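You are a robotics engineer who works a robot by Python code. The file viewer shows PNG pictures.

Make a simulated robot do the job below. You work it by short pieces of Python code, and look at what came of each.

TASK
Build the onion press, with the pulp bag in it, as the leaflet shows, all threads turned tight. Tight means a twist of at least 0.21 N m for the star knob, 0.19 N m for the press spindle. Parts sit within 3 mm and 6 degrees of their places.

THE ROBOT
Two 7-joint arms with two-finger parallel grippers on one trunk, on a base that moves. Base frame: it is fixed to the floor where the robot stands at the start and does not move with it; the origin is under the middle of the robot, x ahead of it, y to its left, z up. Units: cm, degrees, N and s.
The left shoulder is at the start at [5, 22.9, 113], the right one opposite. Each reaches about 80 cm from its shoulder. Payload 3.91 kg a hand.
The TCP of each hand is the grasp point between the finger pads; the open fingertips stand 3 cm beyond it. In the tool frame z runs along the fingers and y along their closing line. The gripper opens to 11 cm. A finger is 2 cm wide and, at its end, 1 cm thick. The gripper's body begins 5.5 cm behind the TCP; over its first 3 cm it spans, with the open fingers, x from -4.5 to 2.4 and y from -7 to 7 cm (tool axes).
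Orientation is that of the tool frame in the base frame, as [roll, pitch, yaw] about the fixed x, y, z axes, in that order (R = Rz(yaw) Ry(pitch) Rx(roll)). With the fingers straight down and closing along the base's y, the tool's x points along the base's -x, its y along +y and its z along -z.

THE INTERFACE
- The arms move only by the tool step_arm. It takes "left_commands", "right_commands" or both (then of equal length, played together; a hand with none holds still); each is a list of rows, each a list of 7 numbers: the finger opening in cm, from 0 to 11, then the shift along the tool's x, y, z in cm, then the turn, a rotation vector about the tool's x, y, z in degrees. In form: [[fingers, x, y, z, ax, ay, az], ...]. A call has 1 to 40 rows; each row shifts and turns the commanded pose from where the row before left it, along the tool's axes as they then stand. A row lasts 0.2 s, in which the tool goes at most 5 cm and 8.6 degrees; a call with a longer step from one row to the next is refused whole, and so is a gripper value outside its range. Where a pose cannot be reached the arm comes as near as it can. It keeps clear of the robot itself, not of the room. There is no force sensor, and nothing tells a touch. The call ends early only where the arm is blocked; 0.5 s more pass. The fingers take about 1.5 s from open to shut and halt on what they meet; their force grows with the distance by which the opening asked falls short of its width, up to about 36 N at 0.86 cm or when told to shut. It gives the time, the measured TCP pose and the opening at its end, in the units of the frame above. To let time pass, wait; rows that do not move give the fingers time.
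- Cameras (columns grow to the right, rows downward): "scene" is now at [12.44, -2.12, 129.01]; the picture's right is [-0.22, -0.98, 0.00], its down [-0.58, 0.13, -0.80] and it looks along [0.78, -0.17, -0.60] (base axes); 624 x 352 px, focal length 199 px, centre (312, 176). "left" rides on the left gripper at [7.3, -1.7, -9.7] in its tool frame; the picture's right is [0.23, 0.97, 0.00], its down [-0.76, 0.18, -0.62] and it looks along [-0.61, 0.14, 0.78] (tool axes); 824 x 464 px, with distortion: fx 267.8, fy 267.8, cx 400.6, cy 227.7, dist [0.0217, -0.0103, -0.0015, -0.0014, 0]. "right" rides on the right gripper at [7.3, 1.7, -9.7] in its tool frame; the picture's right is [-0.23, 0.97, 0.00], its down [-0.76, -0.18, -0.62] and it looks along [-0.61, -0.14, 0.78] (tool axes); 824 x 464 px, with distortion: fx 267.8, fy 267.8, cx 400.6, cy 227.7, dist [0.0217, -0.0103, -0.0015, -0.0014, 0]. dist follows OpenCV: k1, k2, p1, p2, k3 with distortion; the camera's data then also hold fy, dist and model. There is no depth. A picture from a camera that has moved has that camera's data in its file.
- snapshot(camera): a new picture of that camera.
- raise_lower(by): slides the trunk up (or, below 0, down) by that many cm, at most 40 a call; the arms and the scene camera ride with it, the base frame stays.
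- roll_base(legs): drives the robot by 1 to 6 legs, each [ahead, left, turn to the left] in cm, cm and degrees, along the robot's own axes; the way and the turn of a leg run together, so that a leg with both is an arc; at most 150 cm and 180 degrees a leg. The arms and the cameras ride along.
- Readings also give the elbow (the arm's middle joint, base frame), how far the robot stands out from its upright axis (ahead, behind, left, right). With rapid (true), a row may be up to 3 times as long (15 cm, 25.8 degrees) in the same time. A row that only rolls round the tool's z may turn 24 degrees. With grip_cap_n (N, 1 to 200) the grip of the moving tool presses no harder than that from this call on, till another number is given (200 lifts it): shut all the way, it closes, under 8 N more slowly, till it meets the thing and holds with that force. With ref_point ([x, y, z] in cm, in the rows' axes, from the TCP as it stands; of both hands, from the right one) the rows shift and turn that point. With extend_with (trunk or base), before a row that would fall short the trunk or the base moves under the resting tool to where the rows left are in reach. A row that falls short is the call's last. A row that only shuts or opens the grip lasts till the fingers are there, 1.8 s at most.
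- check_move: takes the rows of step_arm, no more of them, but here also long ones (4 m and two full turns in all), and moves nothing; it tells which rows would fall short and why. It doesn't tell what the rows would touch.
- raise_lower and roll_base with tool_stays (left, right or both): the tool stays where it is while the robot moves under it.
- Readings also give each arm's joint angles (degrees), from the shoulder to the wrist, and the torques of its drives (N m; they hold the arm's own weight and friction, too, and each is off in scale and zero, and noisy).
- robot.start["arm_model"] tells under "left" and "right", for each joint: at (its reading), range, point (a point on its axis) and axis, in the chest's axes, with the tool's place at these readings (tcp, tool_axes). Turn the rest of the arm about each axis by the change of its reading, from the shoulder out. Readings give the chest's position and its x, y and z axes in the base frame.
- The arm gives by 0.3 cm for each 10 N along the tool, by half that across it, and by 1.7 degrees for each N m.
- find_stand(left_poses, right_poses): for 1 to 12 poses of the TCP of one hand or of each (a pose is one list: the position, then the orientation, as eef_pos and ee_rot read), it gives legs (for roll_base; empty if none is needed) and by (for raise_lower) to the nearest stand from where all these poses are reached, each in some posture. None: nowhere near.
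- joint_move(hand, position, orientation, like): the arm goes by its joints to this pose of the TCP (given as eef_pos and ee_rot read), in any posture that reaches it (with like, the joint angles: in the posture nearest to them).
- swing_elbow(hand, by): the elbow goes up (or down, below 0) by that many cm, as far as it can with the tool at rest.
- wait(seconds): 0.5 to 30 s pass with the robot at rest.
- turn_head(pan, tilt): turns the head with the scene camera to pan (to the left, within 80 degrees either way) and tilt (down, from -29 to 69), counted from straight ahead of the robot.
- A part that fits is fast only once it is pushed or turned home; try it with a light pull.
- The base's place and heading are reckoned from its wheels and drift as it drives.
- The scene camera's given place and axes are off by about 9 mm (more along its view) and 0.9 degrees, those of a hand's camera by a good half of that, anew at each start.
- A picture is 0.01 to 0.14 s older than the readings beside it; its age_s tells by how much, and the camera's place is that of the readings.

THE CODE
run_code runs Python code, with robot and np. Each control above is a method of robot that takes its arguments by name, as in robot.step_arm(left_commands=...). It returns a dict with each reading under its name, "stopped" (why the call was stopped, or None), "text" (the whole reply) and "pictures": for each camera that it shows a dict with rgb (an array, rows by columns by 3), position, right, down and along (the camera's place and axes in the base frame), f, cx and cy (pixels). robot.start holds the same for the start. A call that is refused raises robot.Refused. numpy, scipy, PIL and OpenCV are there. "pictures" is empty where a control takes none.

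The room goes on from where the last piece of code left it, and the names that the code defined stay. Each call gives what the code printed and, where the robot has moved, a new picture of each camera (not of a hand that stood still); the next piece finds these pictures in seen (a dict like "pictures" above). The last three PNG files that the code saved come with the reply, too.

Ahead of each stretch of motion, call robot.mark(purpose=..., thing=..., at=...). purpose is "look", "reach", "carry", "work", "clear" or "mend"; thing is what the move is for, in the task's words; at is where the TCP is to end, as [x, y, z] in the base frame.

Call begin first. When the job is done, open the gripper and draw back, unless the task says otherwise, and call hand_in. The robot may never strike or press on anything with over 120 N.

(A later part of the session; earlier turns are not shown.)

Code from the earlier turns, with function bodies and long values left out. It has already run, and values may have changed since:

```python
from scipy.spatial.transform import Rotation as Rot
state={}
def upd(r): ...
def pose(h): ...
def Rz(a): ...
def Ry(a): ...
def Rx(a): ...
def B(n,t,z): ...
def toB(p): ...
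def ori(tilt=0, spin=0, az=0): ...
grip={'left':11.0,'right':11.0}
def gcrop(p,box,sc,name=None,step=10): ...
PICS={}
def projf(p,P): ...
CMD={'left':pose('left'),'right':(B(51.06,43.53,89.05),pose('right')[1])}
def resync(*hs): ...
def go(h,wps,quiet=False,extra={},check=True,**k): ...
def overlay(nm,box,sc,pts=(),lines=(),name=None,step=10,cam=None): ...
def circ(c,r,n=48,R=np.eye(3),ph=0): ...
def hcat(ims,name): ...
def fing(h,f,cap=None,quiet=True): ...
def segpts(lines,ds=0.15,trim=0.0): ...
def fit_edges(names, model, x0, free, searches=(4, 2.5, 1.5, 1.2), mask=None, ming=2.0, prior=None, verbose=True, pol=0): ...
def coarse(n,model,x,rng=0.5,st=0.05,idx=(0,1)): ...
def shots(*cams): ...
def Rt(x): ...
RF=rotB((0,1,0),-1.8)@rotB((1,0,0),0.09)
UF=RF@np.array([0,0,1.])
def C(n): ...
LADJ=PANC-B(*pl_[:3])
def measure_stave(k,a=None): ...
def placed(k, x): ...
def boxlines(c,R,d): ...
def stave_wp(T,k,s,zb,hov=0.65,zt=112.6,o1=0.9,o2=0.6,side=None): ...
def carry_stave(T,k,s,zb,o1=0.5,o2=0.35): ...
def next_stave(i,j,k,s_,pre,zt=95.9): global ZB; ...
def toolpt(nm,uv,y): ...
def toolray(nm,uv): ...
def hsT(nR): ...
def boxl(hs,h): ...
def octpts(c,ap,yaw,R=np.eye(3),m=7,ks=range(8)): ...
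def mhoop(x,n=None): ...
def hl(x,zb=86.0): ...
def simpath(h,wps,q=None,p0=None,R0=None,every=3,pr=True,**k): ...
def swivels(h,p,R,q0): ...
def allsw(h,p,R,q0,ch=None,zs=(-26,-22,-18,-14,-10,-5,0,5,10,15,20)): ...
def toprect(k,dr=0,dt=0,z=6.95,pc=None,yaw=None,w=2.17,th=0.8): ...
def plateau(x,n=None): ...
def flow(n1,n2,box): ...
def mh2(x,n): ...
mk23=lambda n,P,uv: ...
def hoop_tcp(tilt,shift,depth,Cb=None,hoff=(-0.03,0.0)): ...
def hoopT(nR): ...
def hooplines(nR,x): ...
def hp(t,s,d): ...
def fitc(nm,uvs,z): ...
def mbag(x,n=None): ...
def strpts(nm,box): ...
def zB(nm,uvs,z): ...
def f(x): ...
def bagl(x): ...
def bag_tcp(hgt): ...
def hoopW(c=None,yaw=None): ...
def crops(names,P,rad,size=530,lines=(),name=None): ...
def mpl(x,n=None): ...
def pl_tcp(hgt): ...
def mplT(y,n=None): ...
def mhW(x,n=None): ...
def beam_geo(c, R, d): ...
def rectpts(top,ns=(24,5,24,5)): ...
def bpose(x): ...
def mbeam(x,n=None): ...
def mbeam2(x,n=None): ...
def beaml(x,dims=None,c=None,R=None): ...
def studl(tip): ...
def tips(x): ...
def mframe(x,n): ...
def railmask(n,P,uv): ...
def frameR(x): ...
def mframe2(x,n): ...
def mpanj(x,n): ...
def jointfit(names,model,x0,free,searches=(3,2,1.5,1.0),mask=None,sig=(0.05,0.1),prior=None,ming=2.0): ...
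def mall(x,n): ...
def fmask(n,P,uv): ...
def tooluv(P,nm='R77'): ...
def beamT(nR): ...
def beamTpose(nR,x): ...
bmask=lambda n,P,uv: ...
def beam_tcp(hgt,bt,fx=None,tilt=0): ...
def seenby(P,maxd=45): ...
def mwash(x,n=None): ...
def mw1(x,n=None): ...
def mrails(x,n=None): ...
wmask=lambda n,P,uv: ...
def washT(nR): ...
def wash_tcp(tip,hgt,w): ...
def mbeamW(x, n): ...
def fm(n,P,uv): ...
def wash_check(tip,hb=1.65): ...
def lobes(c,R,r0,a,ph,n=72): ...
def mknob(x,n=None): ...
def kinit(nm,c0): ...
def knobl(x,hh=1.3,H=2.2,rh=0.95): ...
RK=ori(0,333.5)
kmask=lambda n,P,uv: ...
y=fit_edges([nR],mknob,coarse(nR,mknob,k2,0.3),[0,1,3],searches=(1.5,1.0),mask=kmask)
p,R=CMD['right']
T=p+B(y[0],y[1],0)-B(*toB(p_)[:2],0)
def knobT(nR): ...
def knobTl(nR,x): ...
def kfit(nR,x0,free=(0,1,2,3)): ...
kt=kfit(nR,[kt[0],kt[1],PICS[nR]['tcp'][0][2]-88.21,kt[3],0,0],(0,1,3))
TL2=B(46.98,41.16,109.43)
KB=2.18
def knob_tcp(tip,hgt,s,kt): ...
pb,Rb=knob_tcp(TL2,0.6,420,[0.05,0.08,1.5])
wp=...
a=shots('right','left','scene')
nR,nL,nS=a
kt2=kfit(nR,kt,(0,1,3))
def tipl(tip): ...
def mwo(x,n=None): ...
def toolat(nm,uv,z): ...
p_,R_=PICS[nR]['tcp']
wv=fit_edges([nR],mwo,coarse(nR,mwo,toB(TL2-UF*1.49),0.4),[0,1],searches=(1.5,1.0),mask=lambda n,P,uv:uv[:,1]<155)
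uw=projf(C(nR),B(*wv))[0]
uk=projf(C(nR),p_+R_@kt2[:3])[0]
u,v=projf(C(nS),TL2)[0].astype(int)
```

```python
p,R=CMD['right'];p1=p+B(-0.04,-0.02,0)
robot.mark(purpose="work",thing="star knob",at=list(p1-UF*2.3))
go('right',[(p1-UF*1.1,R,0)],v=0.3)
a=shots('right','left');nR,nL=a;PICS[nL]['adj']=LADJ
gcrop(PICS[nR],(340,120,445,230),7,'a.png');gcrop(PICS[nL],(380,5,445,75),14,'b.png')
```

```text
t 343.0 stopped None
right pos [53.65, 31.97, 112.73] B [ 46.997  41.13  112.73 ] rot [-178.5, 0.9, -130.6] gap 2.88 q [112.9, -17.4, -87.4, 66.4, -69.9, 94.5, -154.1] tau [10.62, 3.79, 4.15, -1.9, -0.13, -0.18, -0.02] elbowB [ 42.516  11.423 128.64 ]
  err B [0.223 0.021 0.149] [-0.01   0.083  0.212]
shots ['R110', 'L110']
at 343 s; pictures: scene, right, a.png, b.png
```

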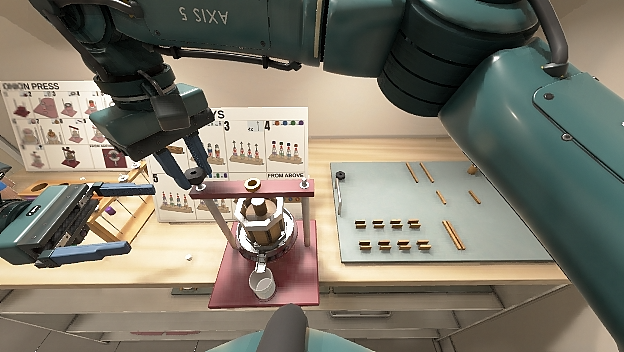

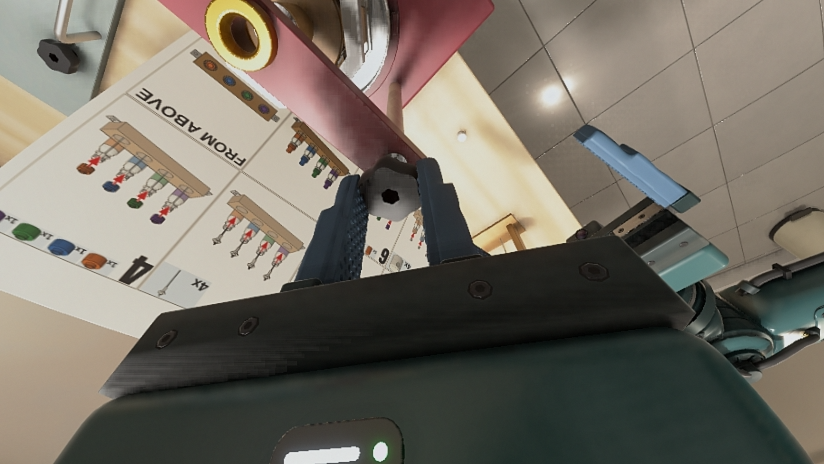

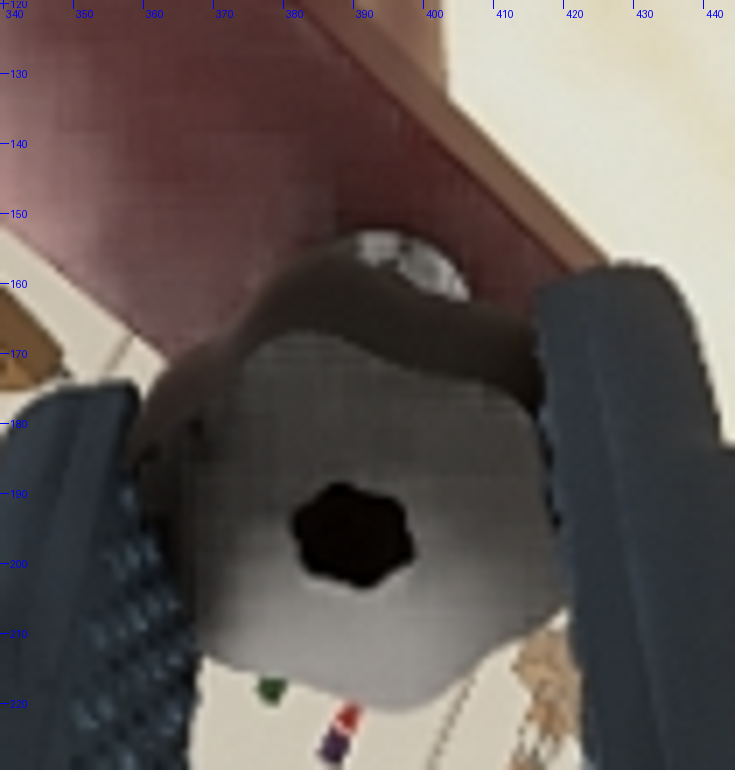

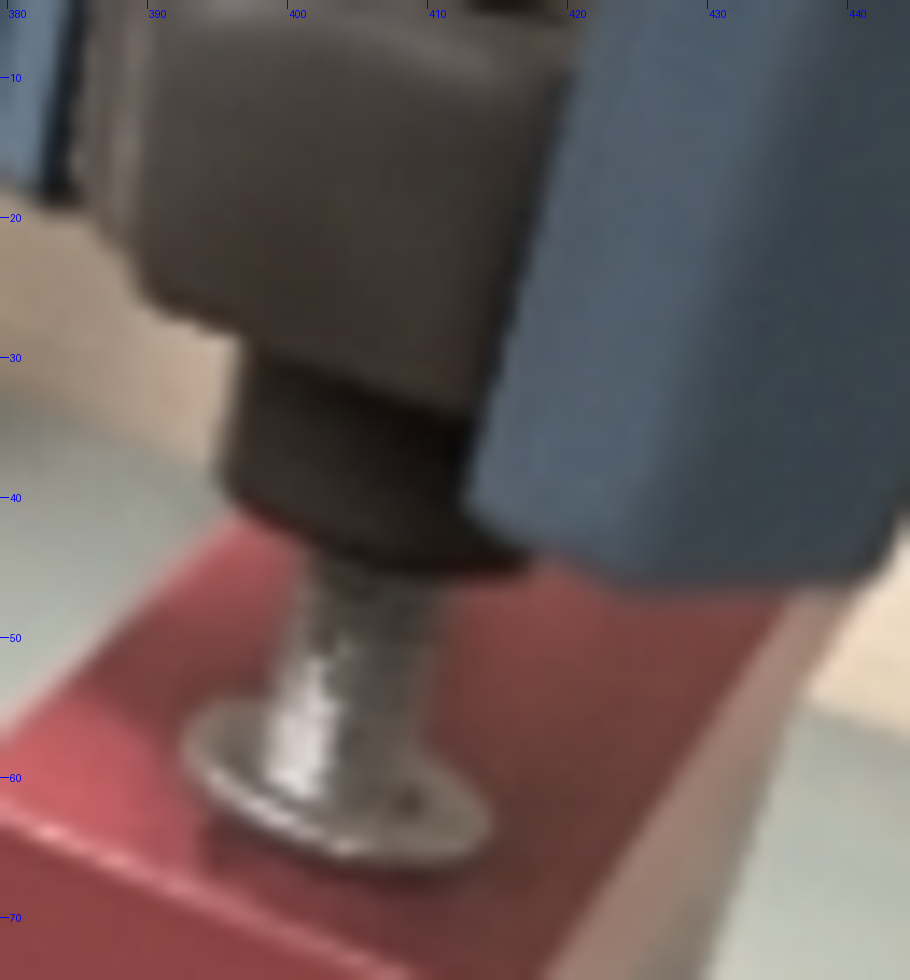

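```python
def hubv(nL):
    # row of the hub's lower edge left of the stud in the left camera
    g=PICS[nL]['rgb'].astype(float).mean(2);return g
go('right',[(p1-UF*1.42,R,0)],v=0.3)
a=shots('right','left');nR,nL=a;PICS[nL]['adj']=LADJ
hcat([gcrop(PICS[n_],(380,5,445,75),11) for n_ in ('L110',nL)],'b.png')
kt3=kfit(nR,kt2,(0,1,3))
```

```text
t 343.7 stopped None
right pos [53.56, 31.92, 112.39] B [ 46.918  41.064 112.39 ] rot [-178.5, 1.0, -130.6] gap 2.88 q [112.6, -17.3, -87.6, 67.0, -70.2, 94.1, -153.8] tau [10.2, 4.36, 4.34, -1.49, -0.11, -0.1, -0.01] elbowB [ 42.682  11.626 128.3  ]
  err B [ 0.134 -0.045  0.128] [-0.01  -0.017  0.215]
shots ['R111', 'L111']
[ 0.131 -0.004  1.506  1.334  0.     0.   ] {'R111': (62, 0.33)}
at 344 s; pictures: scene, right, b.png
```

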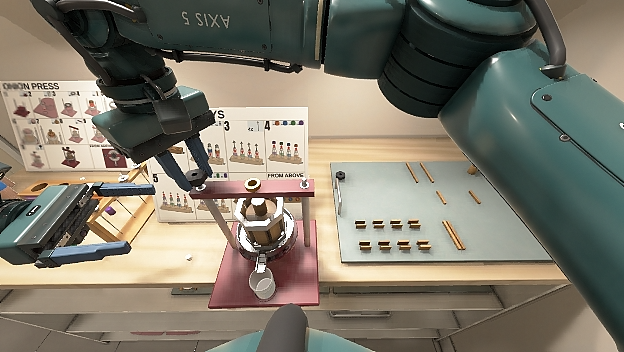

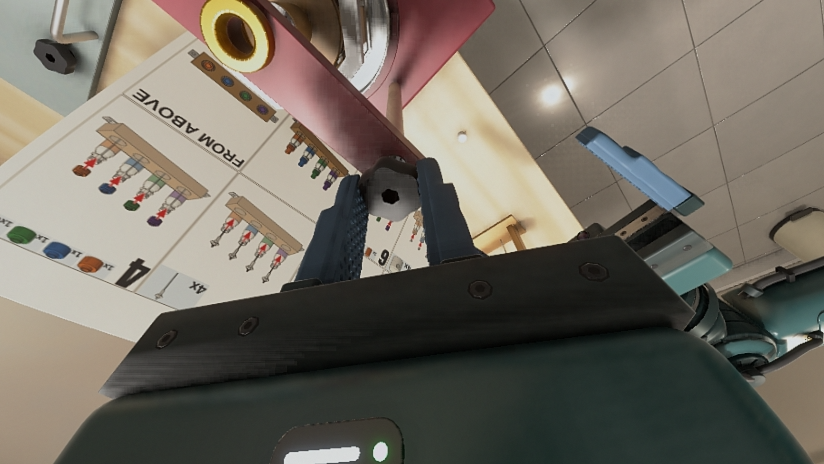

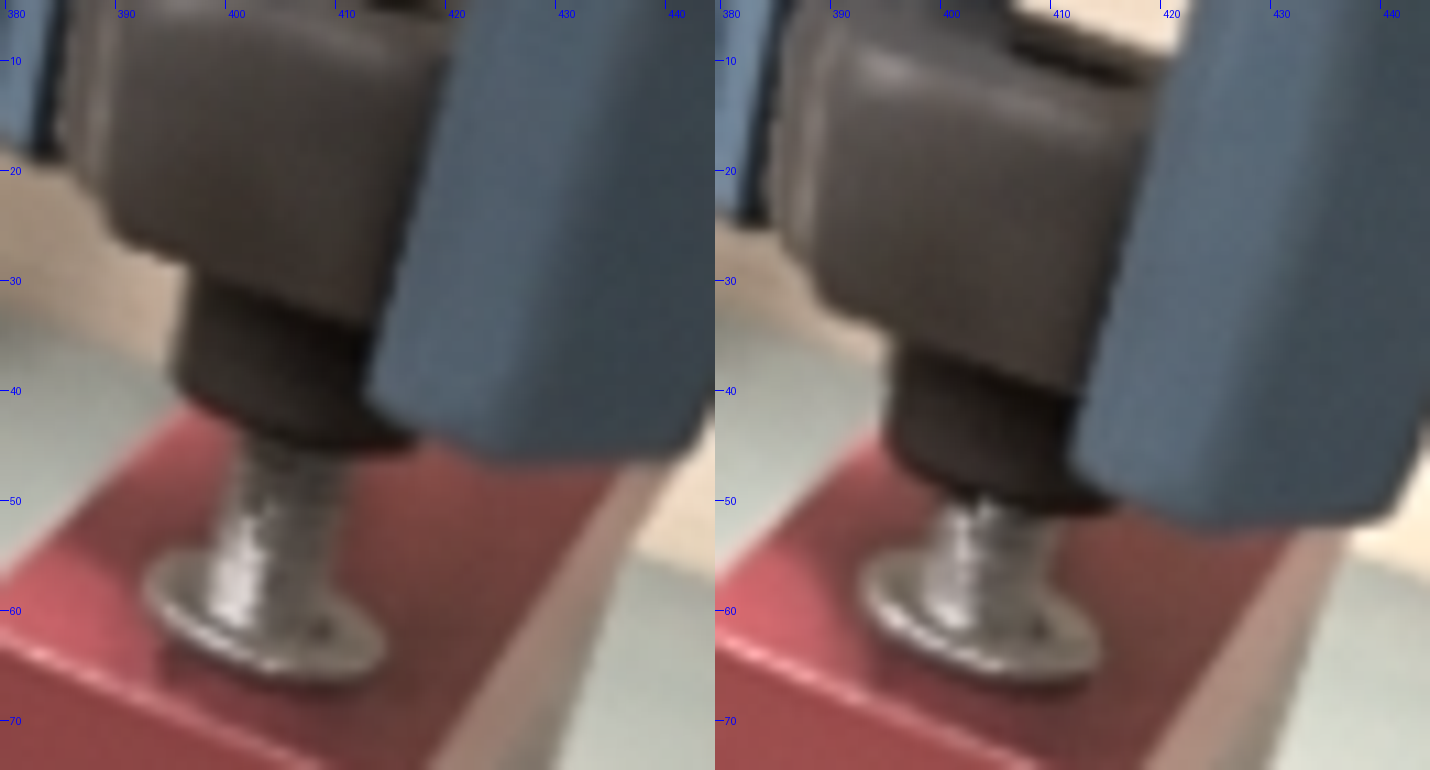

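```python
go('right',[(p1-UF*1.85,R,0)],v=0.3)
a=shots('right','left');nR,nL=a;PICS[nL]['adj']=LADJ
hcat([gcrop(PICS[n_],(380,5,445,75),11) for n_ in ('L111',nL)],'b.png')
kt3=kfit(nR,kt2,(0,1,3))
```

```text
t 344.4 stopped None
right pos [53.62, 31.97, 112.11] B [ 46.968  41.124 112.11 ] rot [-178.5, 0.9, -130.6] gap 2.85 q [112.3, -17.4, -87.8, 66.9, -70.3, 93.9, -153.8] tau [9.56, 3.66, 3.79, -2.14, -0.39, -0.4, -0.09] elbowB [ 42.472  11.333 128.25 ]
  err B [0.17  0.015 0.278] [-0.01   0.083  0.212]
shots ['R112', 'L112']
[ 0.12  -0.008  1.506  3.151  0.     0.   ] {'R112': (67, 0.31)}
at 344 s; pictures: scene, b.png
```

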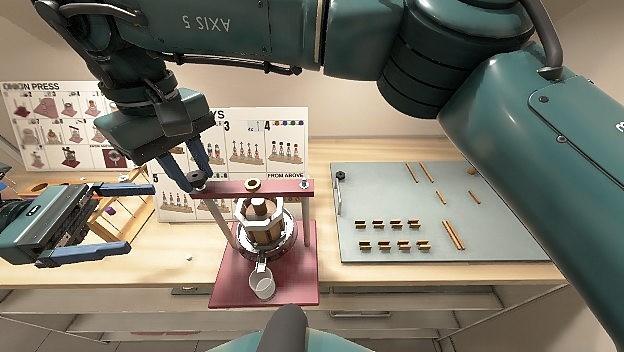

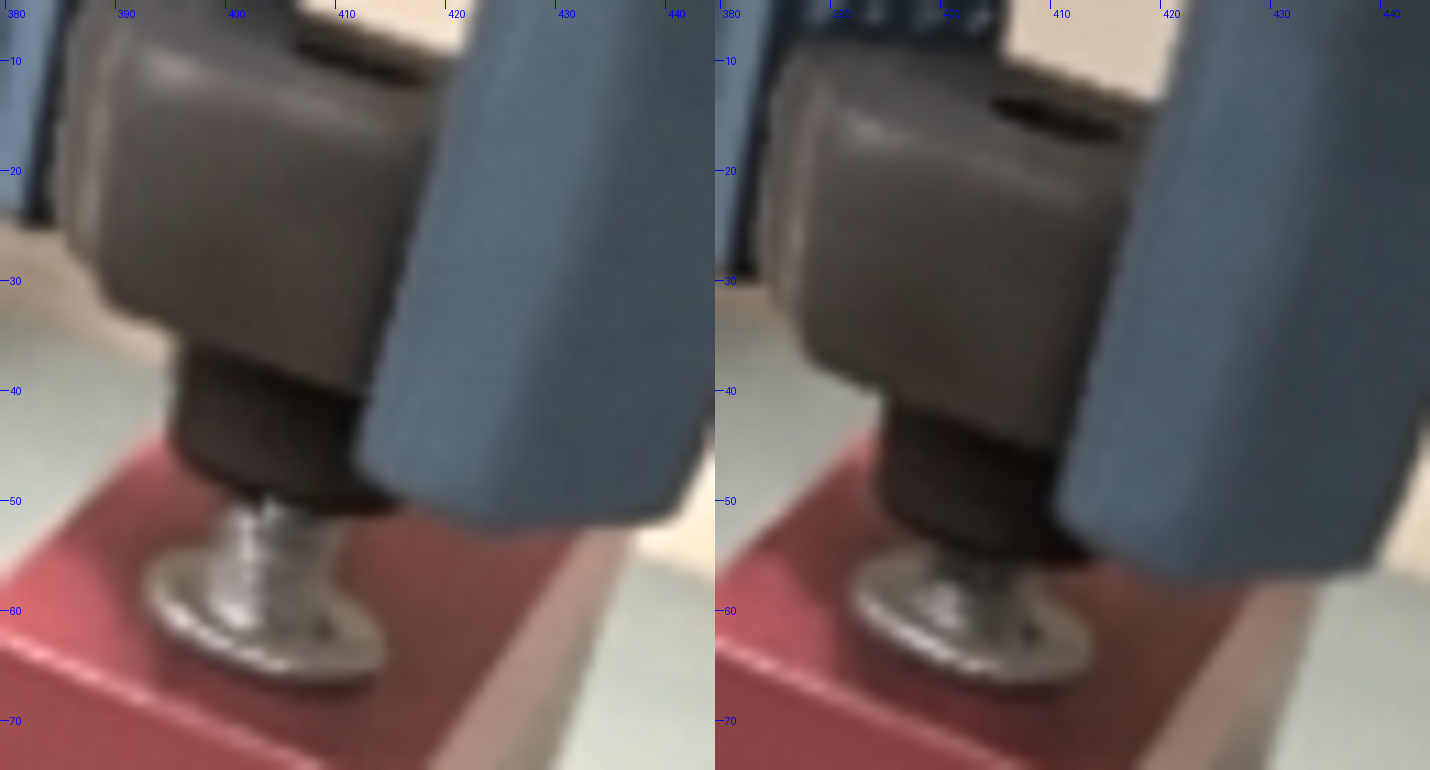

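```python
def roll(deg,f,mx=23.5,cap=None,h='right'):
    n=int(np.ceil(abs(deg)/mx));w=np.ones(n+(1 if n>2 else 0))
    if n>2:w[[0,-1]]=0.5
    rows=[[f,0,0,0,0,0,float(deg*x/w.sum())] for x in w]
    r=upd(robot.step_arm(**{h+'_commands':rows},**({} if cap is None else {'grip_cap_n':cap})));grip[h]=f
    p,R=CMD[h];CMD[h]=(p,R@Rz(deg))
    if r['stopped'] or 'short' in r['text']: print(r['text']);resync(h)
    er=Rot.from_matrix(CMD[h][1].T@pose(h)[1]).as_rotvec(degrees=True)
    print('roll',deg,'t',r['time'],'gap',r[h+'_finger_gap'],'q7',r[h+'_joint angles'][6],'tau',r[h+'_joint torques'],'err',toB(pose(h)[0]-CMD[h][0]),er)
    return r
r=roll(300,0)
a=shots('right','left');nR,nL=a;PICS[nL]['adj']=LADJ
hcat([gcrop(PICS[n_],(380,5,445,75),11) for n_ in ('L112',nL)],'b.png')
kt3=kfit(nR,kt2,(0,1,3));gcrop(PICS[nR],(340,120,445,230),7,'a.png')
```

```text
roll 300 t 347.5 gap 2.79 q7 137.1 tau [9.63, 7.39, 2.2, -4.98, -0.52, -0.02, -0.06] err [ 0.099 -0.039  0.038] [-0.01  -0.108  0.493]
shots ['R113', 'L113']
[ 0.15   0.055  1.506 -1.06   0.     0.   ] {'R113': (65, 0.29)}
at 348 s; pictures: scene, right, b.png, a.png
```

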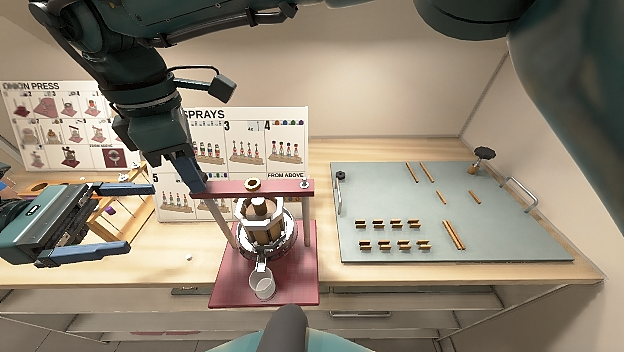

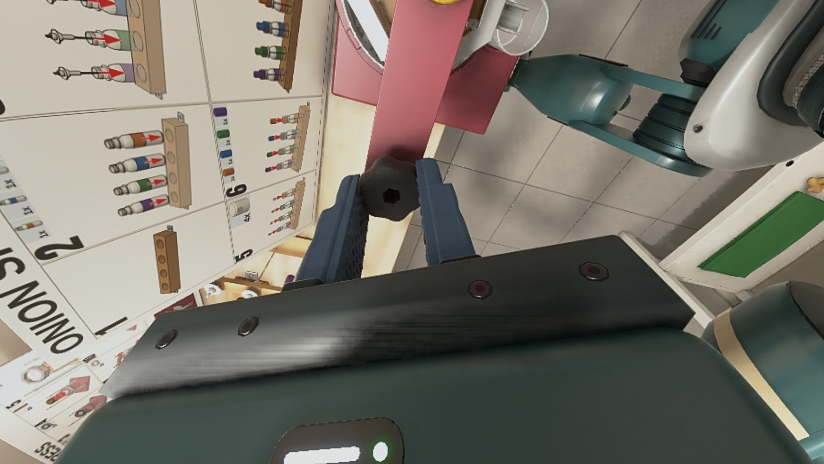

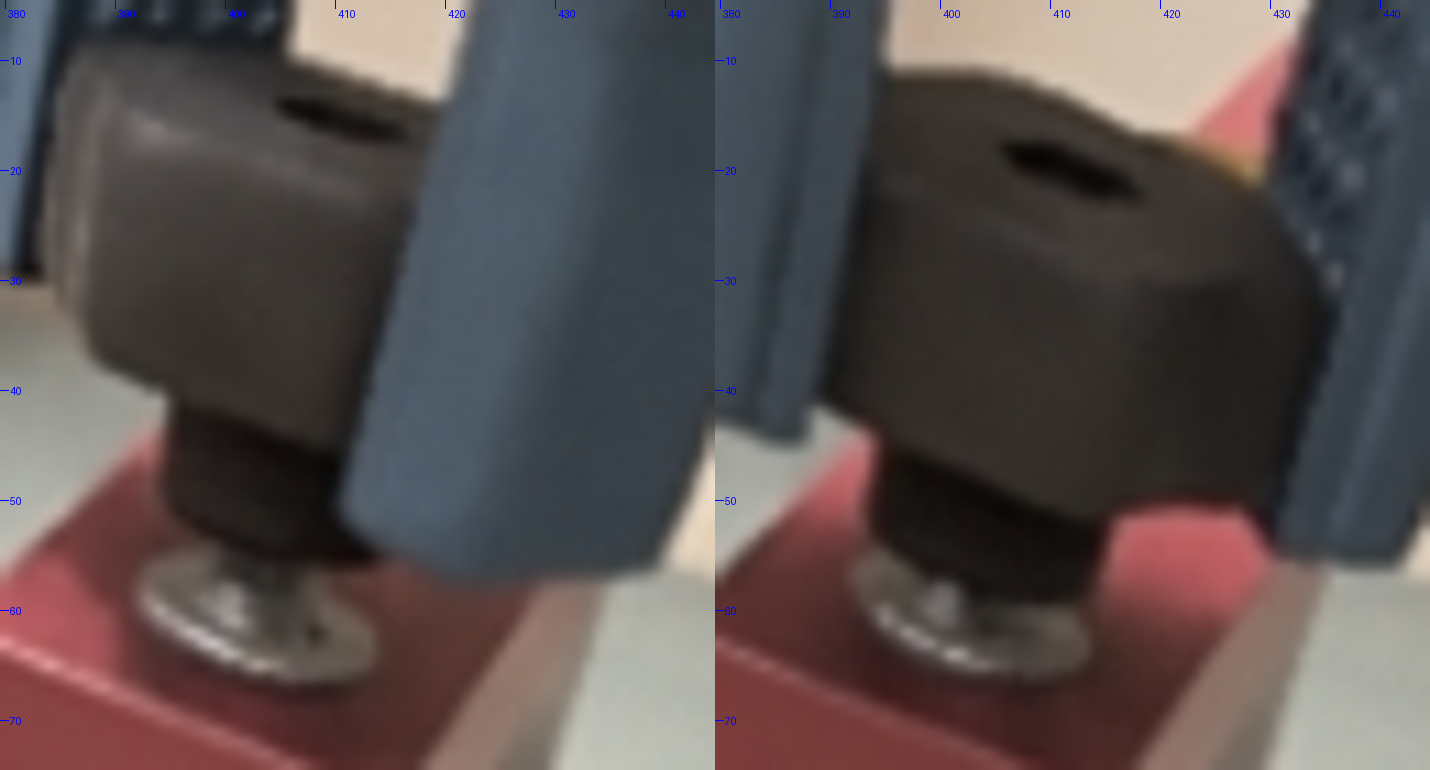

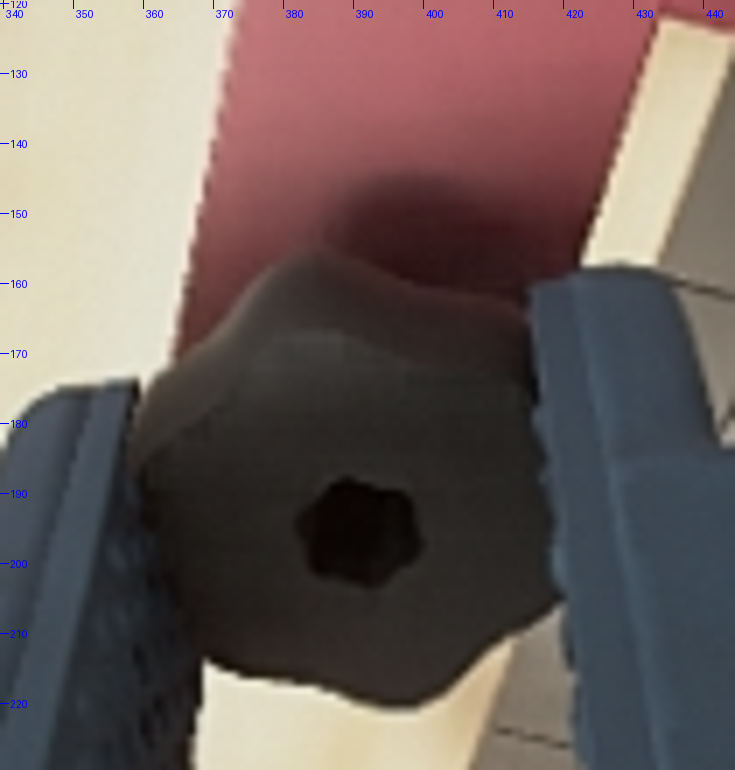

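```python
print(state['right_joint angles'],toB(state['right_elbow']))
def sendrows(rows,cap=None,h='right',pr=True):
    r=upd(robot.step_arm(**{h+'_commands':[[float(x) for x in r_] for r_ in rows]},**({} if cap is None else {'grip_cap_n':cap})));grip[h]=rows[-1][0]
    p,R=CMD[h]
    for r_ in rows: p=p+R@np.array(r_[1:4]);R=R@Rot.from_rotvec(r_[4:],degrees=True).as_matrix()
    CMD[h]=(p,R)
    if r['stopped'] or 'short' in r['text']: print(r['text']);resync(h)
    er=Rot.from_matrix(CMD[h][1].T@pose(h)[1]).as_rotvec(degrees=True)
    if pr: print('t',r['time'],'gap',r[h+'_finger_gap'],'q',r[h+'_joint angles'],'tau',r[h+'_joint torques'],'err',toB(pose(h)[0]-CMD[h][0]),er,'z',round(pose(h)[0][2],2))
    return r
def turnrows(deg,f,dz0=0,dz1=0,mx=23.8):
    sg=np.sign(deg);a=abs(deg)
    if a<=16.5: return [[f,0,0,dz0,0,0,deg/2],[f,0,0,dz1,0,0,deg/2]]
    n=int(np.ceil((a-16)/mx));return [[f,0,0,dz0,0,0,8*sg]]+[[f,0,0,0,0,0,sg*(a-16)/n]]*n+[[f,0,0,dz1,0,0,8*sg]]
def regrip(back,fo,cap,dz=0): return sendrows([[fo,0,0,0,0,0,0]]+turnrows(-back,fo,0,dz)+[[fo,0,0,0,0,0,0],[0,0,0,0,0,0,0]],cap=cap)
r=regrip(300,3.9,14)
a=shots('right','left');nR,nL=a;gcrop(PICS[nR],(340,120,445,230),7,'a.png');L0=nL
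assert 2.7<r['right_finger_gap']<3.05
r=sendrows(turnrows(300,0,0.1,0.1))
a=shots('right','left');nR,nL=a
hcat([gcrop(PICS[n_],(380,5,445,75),9) for n_ in ('L113',L0,nL)],'b.png')
```

```text
[130.2, -19.7, -108.9, 67.5, -43.3, 78.7, 137.1] [ 38.038  12.502 135.17 ]
t 352.1 gap 2.78 q [106.2, -17.8, -80.7, 67.2, -78.9, 99.4, -152.1] tau [10.83, 4.18, 4.23, -1.17, -0.43, 0.4, -0.03] err [-0.016  0.031  0.018] [-0.31  -0.017  0.215] z 111.85
shots ['R114', 'L114']
t 355.3 gap 2.77 q [128.7, -19.4, -107.4, 67.3, -45.2, 79.6, 138.0] tau [9.73, 7.01, 1.49, -4.1, -0.87, -0.23, -0.01] err [-0.055  0.096  0.218] [-0.211 -0.306  0.598] z 111.85
shots ['R115', 'L115']
at 355 s; pictures: scene, a.png, b.png
```

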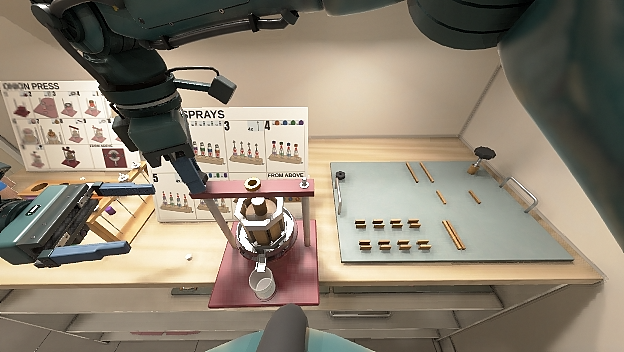

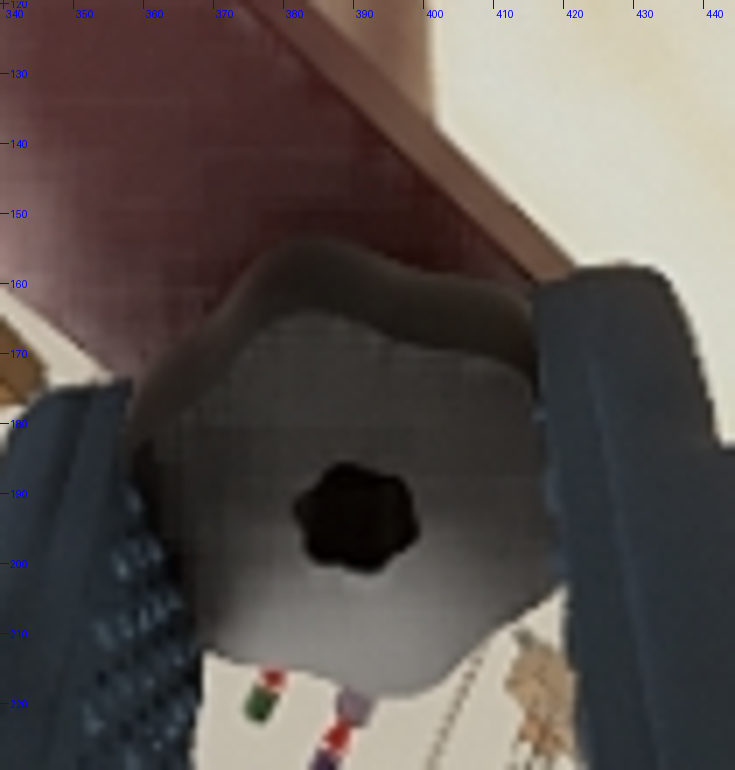

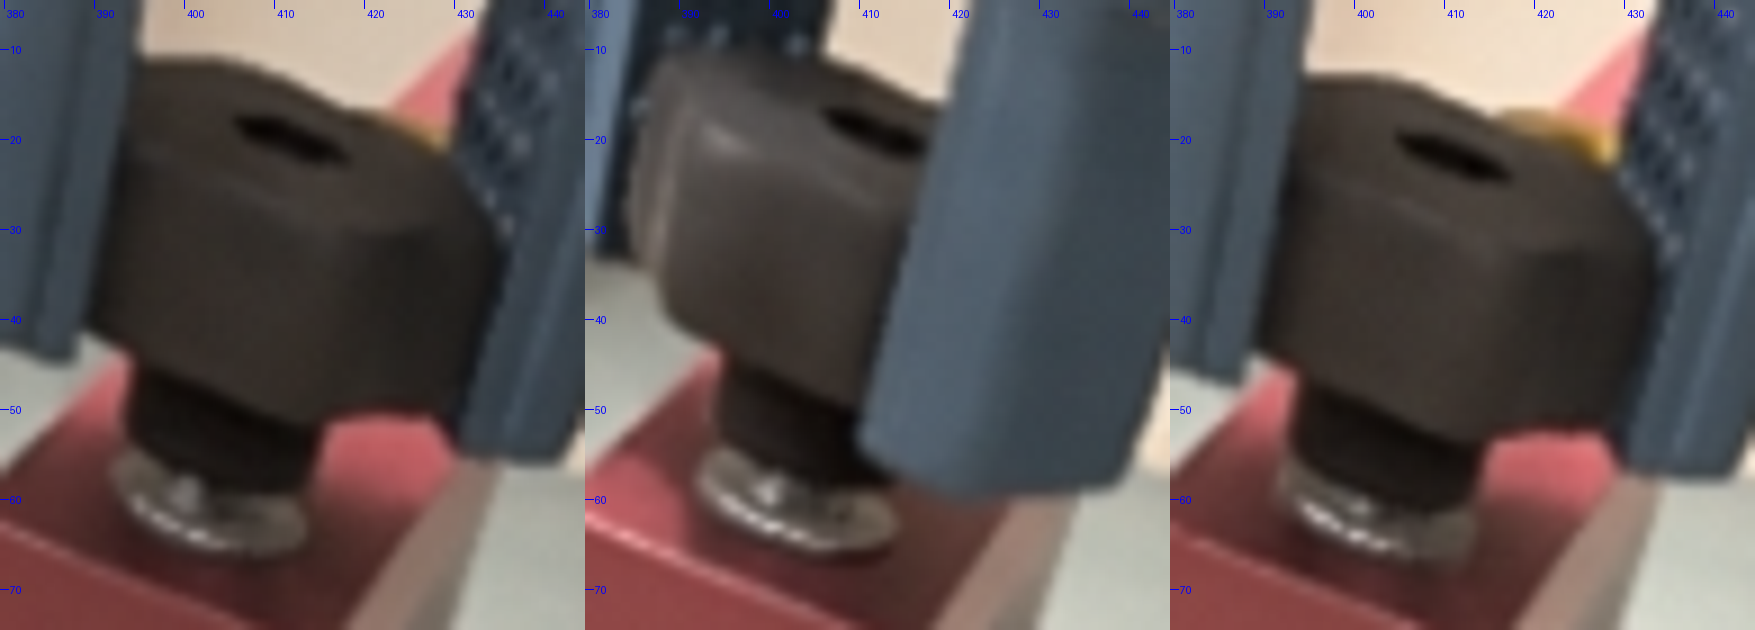

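```python
def regrip(back,fo,cap,d=(0,0,0)):
    rows=turnrows(-back,fo);p,R=CMD['right'];rows[0][1:4]=list(R.T@(B(*d)))
    return sendrows([[fo,0,0,0,0,0,0]]+rows+[[0,0,0,0,0,0,0]],cap=cap)
r=regrip(300,3.9,12,(-0.06,0,0.05))
a=shots('left');L0=a[0]
assert 2.7<r['right_finger_gap']<3.05
r=sendrows(turnrows(300,0,0.05,0.05))
a=shots('right','left');nR,nL=a;kt3=kfit(nR,kt2,(0,1,3))
hcat([gcrop(PICS[n_],(380,5,445,75),9) for n_ in ('L115',L0,nL)],'b.png')
```

```text
t 360.0 gap 2.84 q [105.7, -17.9, -80.5, 67.3, -79.4, 99.6, -152.2] tau [11.09, 3.0, 4.33, -0.19, -0.13, -0.02, -0.04] err [ 0.133 -0.043  0.058] [-0.217  0.173 -0.19 ] z 111.74
shots ['L116']
t 363.2 gap 2.84 q [128.5, -19.4, -107.0, 67.6, -46.0, 79.8, 138.2] tau [10.17, 7.01, 2.57, -4.52, -0.58, -0.08, -0.04] err [0.033 0.153 0.008] [-0.108 -0.014  0.29 ] z 111.59
shots ['R117', 'L117']
[ 0.176  0.049  1.506 -0.051  0.     0.   ] {'R117': (65, 0.17)}
at 363 s; pictures: scene, b.png
```

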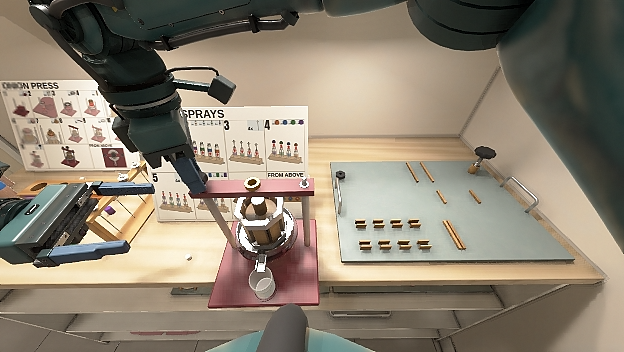

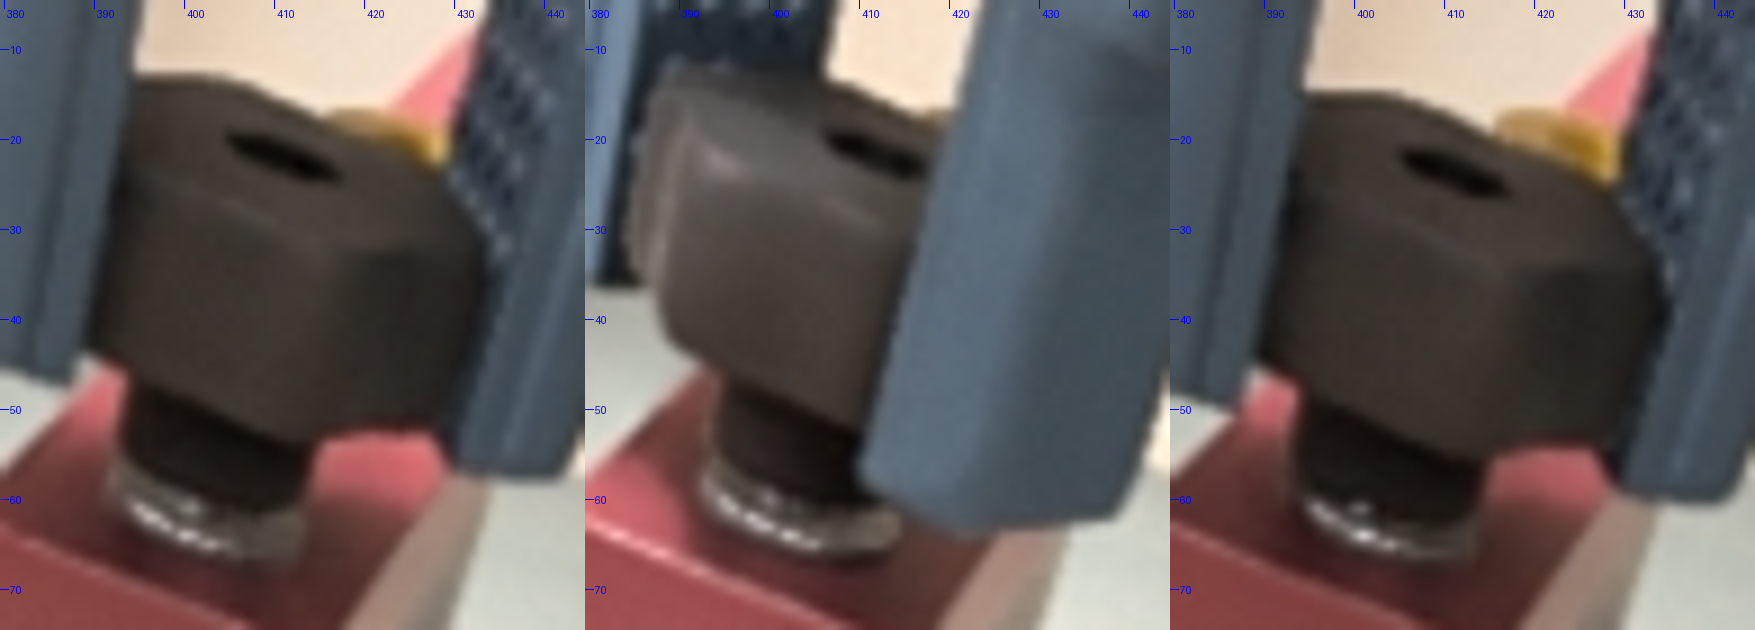

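```python
r=regrip(300,3.9,13,(0,0,0.03))
assert 2.7<r['right_finger_gap']<3.05
done=0
for st in (135,47,47,47,24):
    r=sendrows(turnrows(st,0,0.02,0.0) if st>50 else [[0,0,0,0,0,0,st/2]]*2);done+=st
    t7=r['right_joint torques'][6]
    if t7>0.1 or r['right_finger_gap']>2.98: break
print(done)
a=shots('right','left');nR,nL=a;kt3=kfit(nR,kt2,(0,1,3))
hcat([gcrop(PICS[n_],(380,5,445,75),9) for n_ in ('L117',nL)]+[gcrop(PICS[nR],(350,140,435,230),7)],'b.png')
```

```text
t 368.0 gap 2.84 q [105.8, -17.8, -81.0, 67.7, -79.1, 99.2, -152.0] tau [11.53, 3.83, 3.97, -0.91, -0.72, -0.22, -0.04] err [ 0.138 -0.092  0.018] [-0.114  0.378  0.005] z 111.63
t 369.8 gap 2.84 q [112.8, -17.3, -89.1, 67.5, -69.3, 92.8, -18.7] tau [10.98, 4.22, 4.41, -2.97, -0.55, -0.56, 0.01] err [ 0.121 -0.055  0.008] [ 0.164 -0.227  0.189] z 111.6
t 370.6 gap 2.82 q [115.7, -17.3, -92.6, 67.4, -64.8, 90.1, 27.2] tau [11.08, 4.6, 3.84, -3.56, -0.63, -0.51, 0.02] err [ 0.099 -0.049 -0.012] [ 0.173 -0.44   0.404] z 111.58
t 371.3 gap 2.82 q [119.3, -17.4, -96.8, 67.7, -59.6, 86.6, 72.6] tau [10.87, 5.9, 3.8, -3.65, -0.63, -0.58, 0.04] err [ 0.076 -0.033 -0.022] [ 0.146 -0.285  0.304] z 111.57
t 372.2 gap 2.82 q [124.8, -18.3, -103.1, 68.0, -51.6, 82.1, 116.5] tau [10.81, 7.35, 3.54, -5.12, -0.52, -0.06, -0.06] err [ 0.082 -0.011 -0.042] [-0.033 -0.002  0.088] z 111.55
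t 373.0 gap 2.82 q [127.2, -19.0, -106.1, 67.7, -47.5, 80.2, 138.7] tau [10.82, 7.35, 2.88, -5.0, -0.46, -0.18, -0.05] err [ 0.195  0.04  -0.022] [-0.207 -0.314  0.298] z 111.57
300
shots ['R118', 'L118']
[ 0.15   0.061  1.506 -1.473  0.     0.   ] {'R118': (67, 0.28)}
at 373 s; pictures: scene, b.png
```

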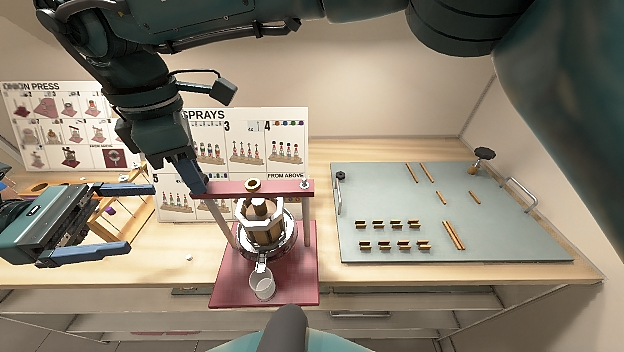

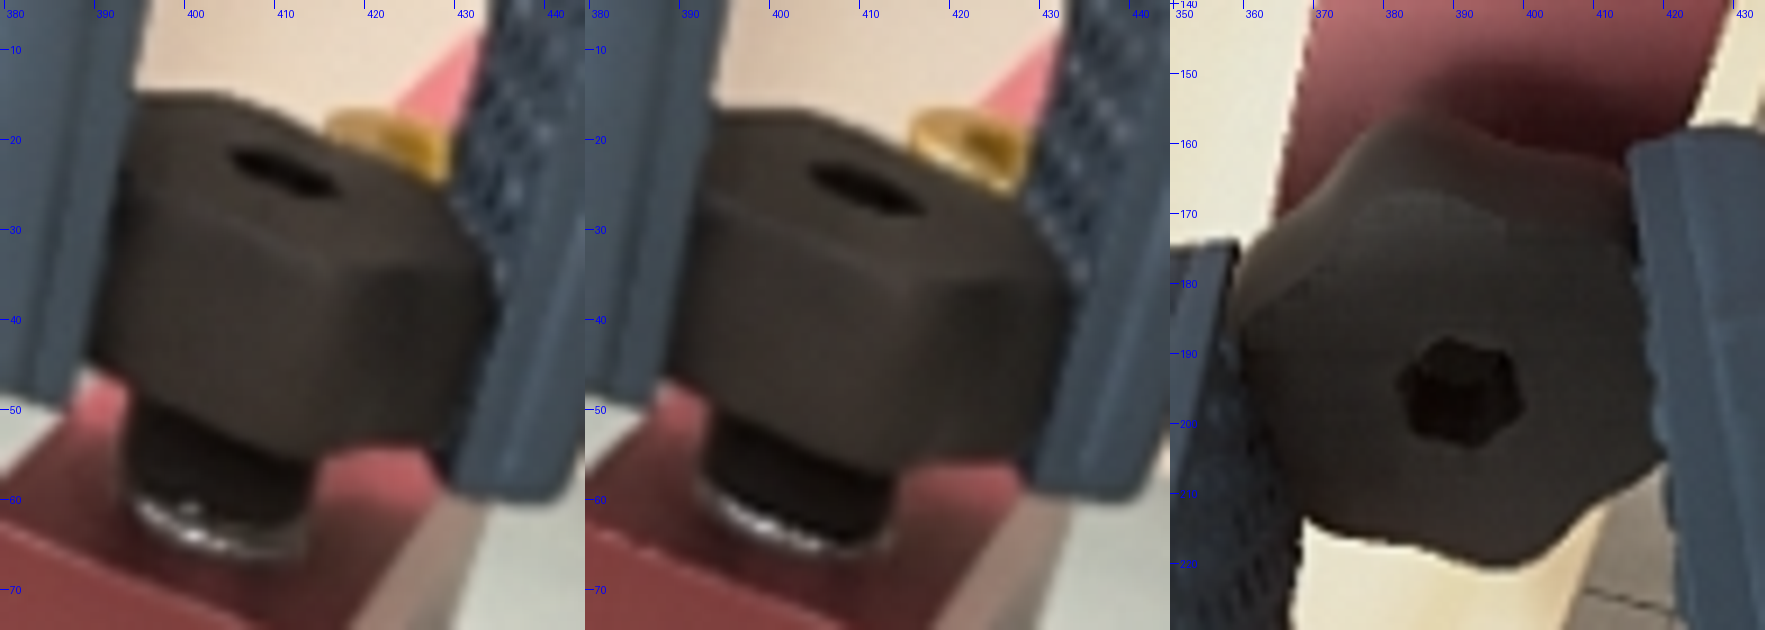

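```python
r=regrip(180,3.9,13,(0,0,0.0))
assert 2.7<r['right_finger_gap']<3.05
done=0
for i in range(9):
    r=sendrows([[0,0,0,0,0,0,20]]);done+=20
    t7=r['right_joint torques'][6]
    if abs(t7)>0.13 or r['right_finger_gap']>2.95: break
print(done)
a=shots('right','left');nR,nL=a;kt3=kfit(nR,kt2,(0,1,3))
hcat([gcrop(PICS[n_],(380,5,445,75),9) for n_ in ('L118',nL)]+[gcrop(PICS[nR],(350,140,435,230),7)],'b.png')
```

```text
t 376.8 gap 2.83 q [110.9, -17.1, -87.0, 67.9, -71.9, 94.1, -33.3] tau [11.36, 3.68, 4.33, -1.93, -0.89, -0.69, 0.03] err [ 0.214 -0.007 -0.002] [ 0.103  0.225 -0.104] z 111.59
t 377.4 gap 2.81 q [112.0, -17.2, -88.3, 67.7, -70.3, 93.2, -13.8] tau [11.48, 3.88, 4.16, -2.93, -0.56, -0.61, 0.02] err [ 0.214 -0.007 -0.012] [ 0.088  0.027 -0.101] z 111.58
t 378.3 gap 2.81 q [114.4, -17.2, -91.0, 67.6, -66.8, 91.1, 5.6] tau [11.48, 4.68, 4.19, -3.14, -0.52, -0.59, 0.02] err [ 0.212  0.003 -0.022] [0.355 0.09  0.31 ] z 111.57
t 379.0 gap 2.81 q [115.8, -17.3, -92.6, 67.5, -64.8, 90.0, 25.0] tau [11.78, 5.19, 4.81, -3.79, -0.58, -0.56, 0.02] err [ 0.212  0.003 -0.022] [ 0.112 -0.381  0.105] z 111.57
t 379.7 gap 2.81 q [117.3, -17.4, -94.4, 67.6, -62.7, 88.7, 44.1] tau [11.04, 5.89, 4.46, -3.85, -0.71, -0.61, -0.01] err [ 0.2    0.011 -0.032] [-0.01  -0.335 -0.091] z 111.56
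t 380.5 gap 2.81 q [118.9, -17.6, -96.3, 67.4, -60.3, 87.3, 63.6] tau [11.28, 6.41, 4.4, -3.51, -0.65, -0.77, 0.02] err [ 0.208  0.022 -0.032] [-0.077 -0.325  0.306] z 111.56
t 381.0 gap 2.81 q [120.6, -17.7, -98.3, 67.6, -57.9, 85.8, 82.6] tau [11.67, 6.47, 4.18, -4.07, -0.68, -0.67, 0.01] err [ 0.198  0.02  -0.042] [-0.19 -0.2  -0.  ] z 111.55
t 381.6 gap 2.81 q [122.3, -18.0, -100.4, 67.5, -55.0, 84.3, 101.4] tau [11.37, 7.2, 4.05, -4.35, -0.53, -0.73, 0.06] err [ 0.208  0.022 -0.042] [-0.198 -0.362 -0.105] z 111.55
t 382.4 gap 2.81 q [124.4, -18.2, -102.7, 67.7, -52.0, 82.5, 120.6] tau [11.16, 7.63, 3.37, -4.4, -0.48, -0.29, 0.01] err [ 0.208  0.022 -0.052] [-0.03  -0.317  0.194] z 111.54
t 383.0 gap 2.81 q [126.6, -18.7, -105.2, 67.9, -48.8, 80.7, 139.3] tau [10.96, 7.25, 2.92, -4.99, -0.54, -0.23, 0.05] err [ 0.208  0.022 -0.052] [-0.105 -0.119  0.093] z 111.54
180
shots ['R119', 'L119']
[ 0.142  0.081  1.506 -1.664  0.     0.   ] {'R119': (65, 0.29)}
at 383 s; pictures: scene, b.png
```

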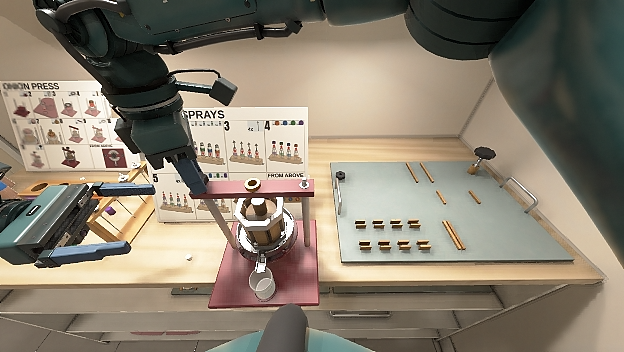

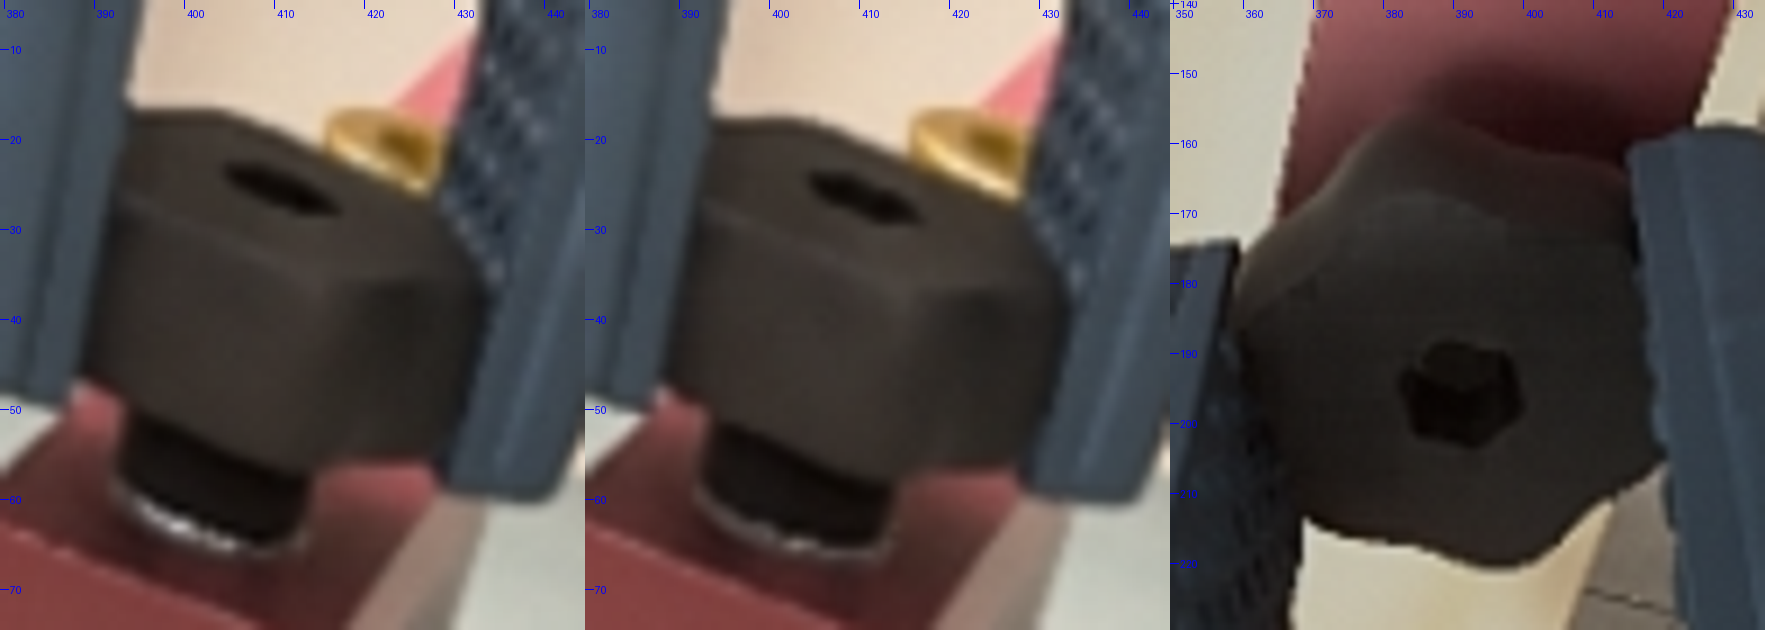

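```python
r=regrip(180,3.9,13,(0,0,-0.04))
assert 2.7<r['right_finger_gap']<3.05
done=0
for i in range(9):
    r=sendrows([[0,0,0,0,0,0,20]]);done+=20
    t7=r['right_joint torques'][6]
    if abs(t7)>0.15 or r['right_finger_gap']>2.95: break
print(done)
a=shots('right','left');nR,nL=a;kt3=kfit(nR,kt2,(0,1,3))
hcat([gcrop(PICS[n_],(380,5,445,75),9) for n_ in ('L119',nL)]+[gcrop(PICS[nR],(350,140,435,230),7)],'b.png')
```

```text
t 386.8 gap 2.81 q [111.1, -17.2, -87.4, 67.9, -71.6, 93.8, -33.2] tau [10.53, 4.91, 4.3, -2.47, -0.52, -0.13, -0.11] err [0.195 0.04  0.038] [0.005 0.019 0.09 ] z 111.59
t 387.4 gap 2.81 q [112.1, -17.0, -88.7, 68.0, -70.1, 92.7, -13.7] tau [11.19, 5.15, 4.04, -2.43, -0.55, -0.23, 0.09] err [0.205 0.042 0.028] [ 0.088  0.127 -0.098] z 111.58
t 388.1 gap 2.81 q [113.4, -17.2, -90.1, 67.7, -68.3, 91.8, 5.9] tau [11.34, 5.19, 4.16, -2.94, -0.53, -0.13, 0.14] err [0.215 0.044 0.028] [ 0.156 -0.004  0.107] z 111.58
t 388.6 gap 2.81 q [114.6, -17.1, -91.6, 67.8, -66.4, 90.6, 25.0] tau [11.01, 4.96, 3.65, -3.21, -0.54, -0.12, 0.19] err [0.226 0.036 0.018] [ 0.217 -0.173 -0.19 ] z 111.57
60
shots ['R120', 'L120']
[0.13  0.076 1.506 0.28  0.    0.   ] {'R120': (72, 0.25)}
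at 389 s; pictures: scene, right, b.png
```

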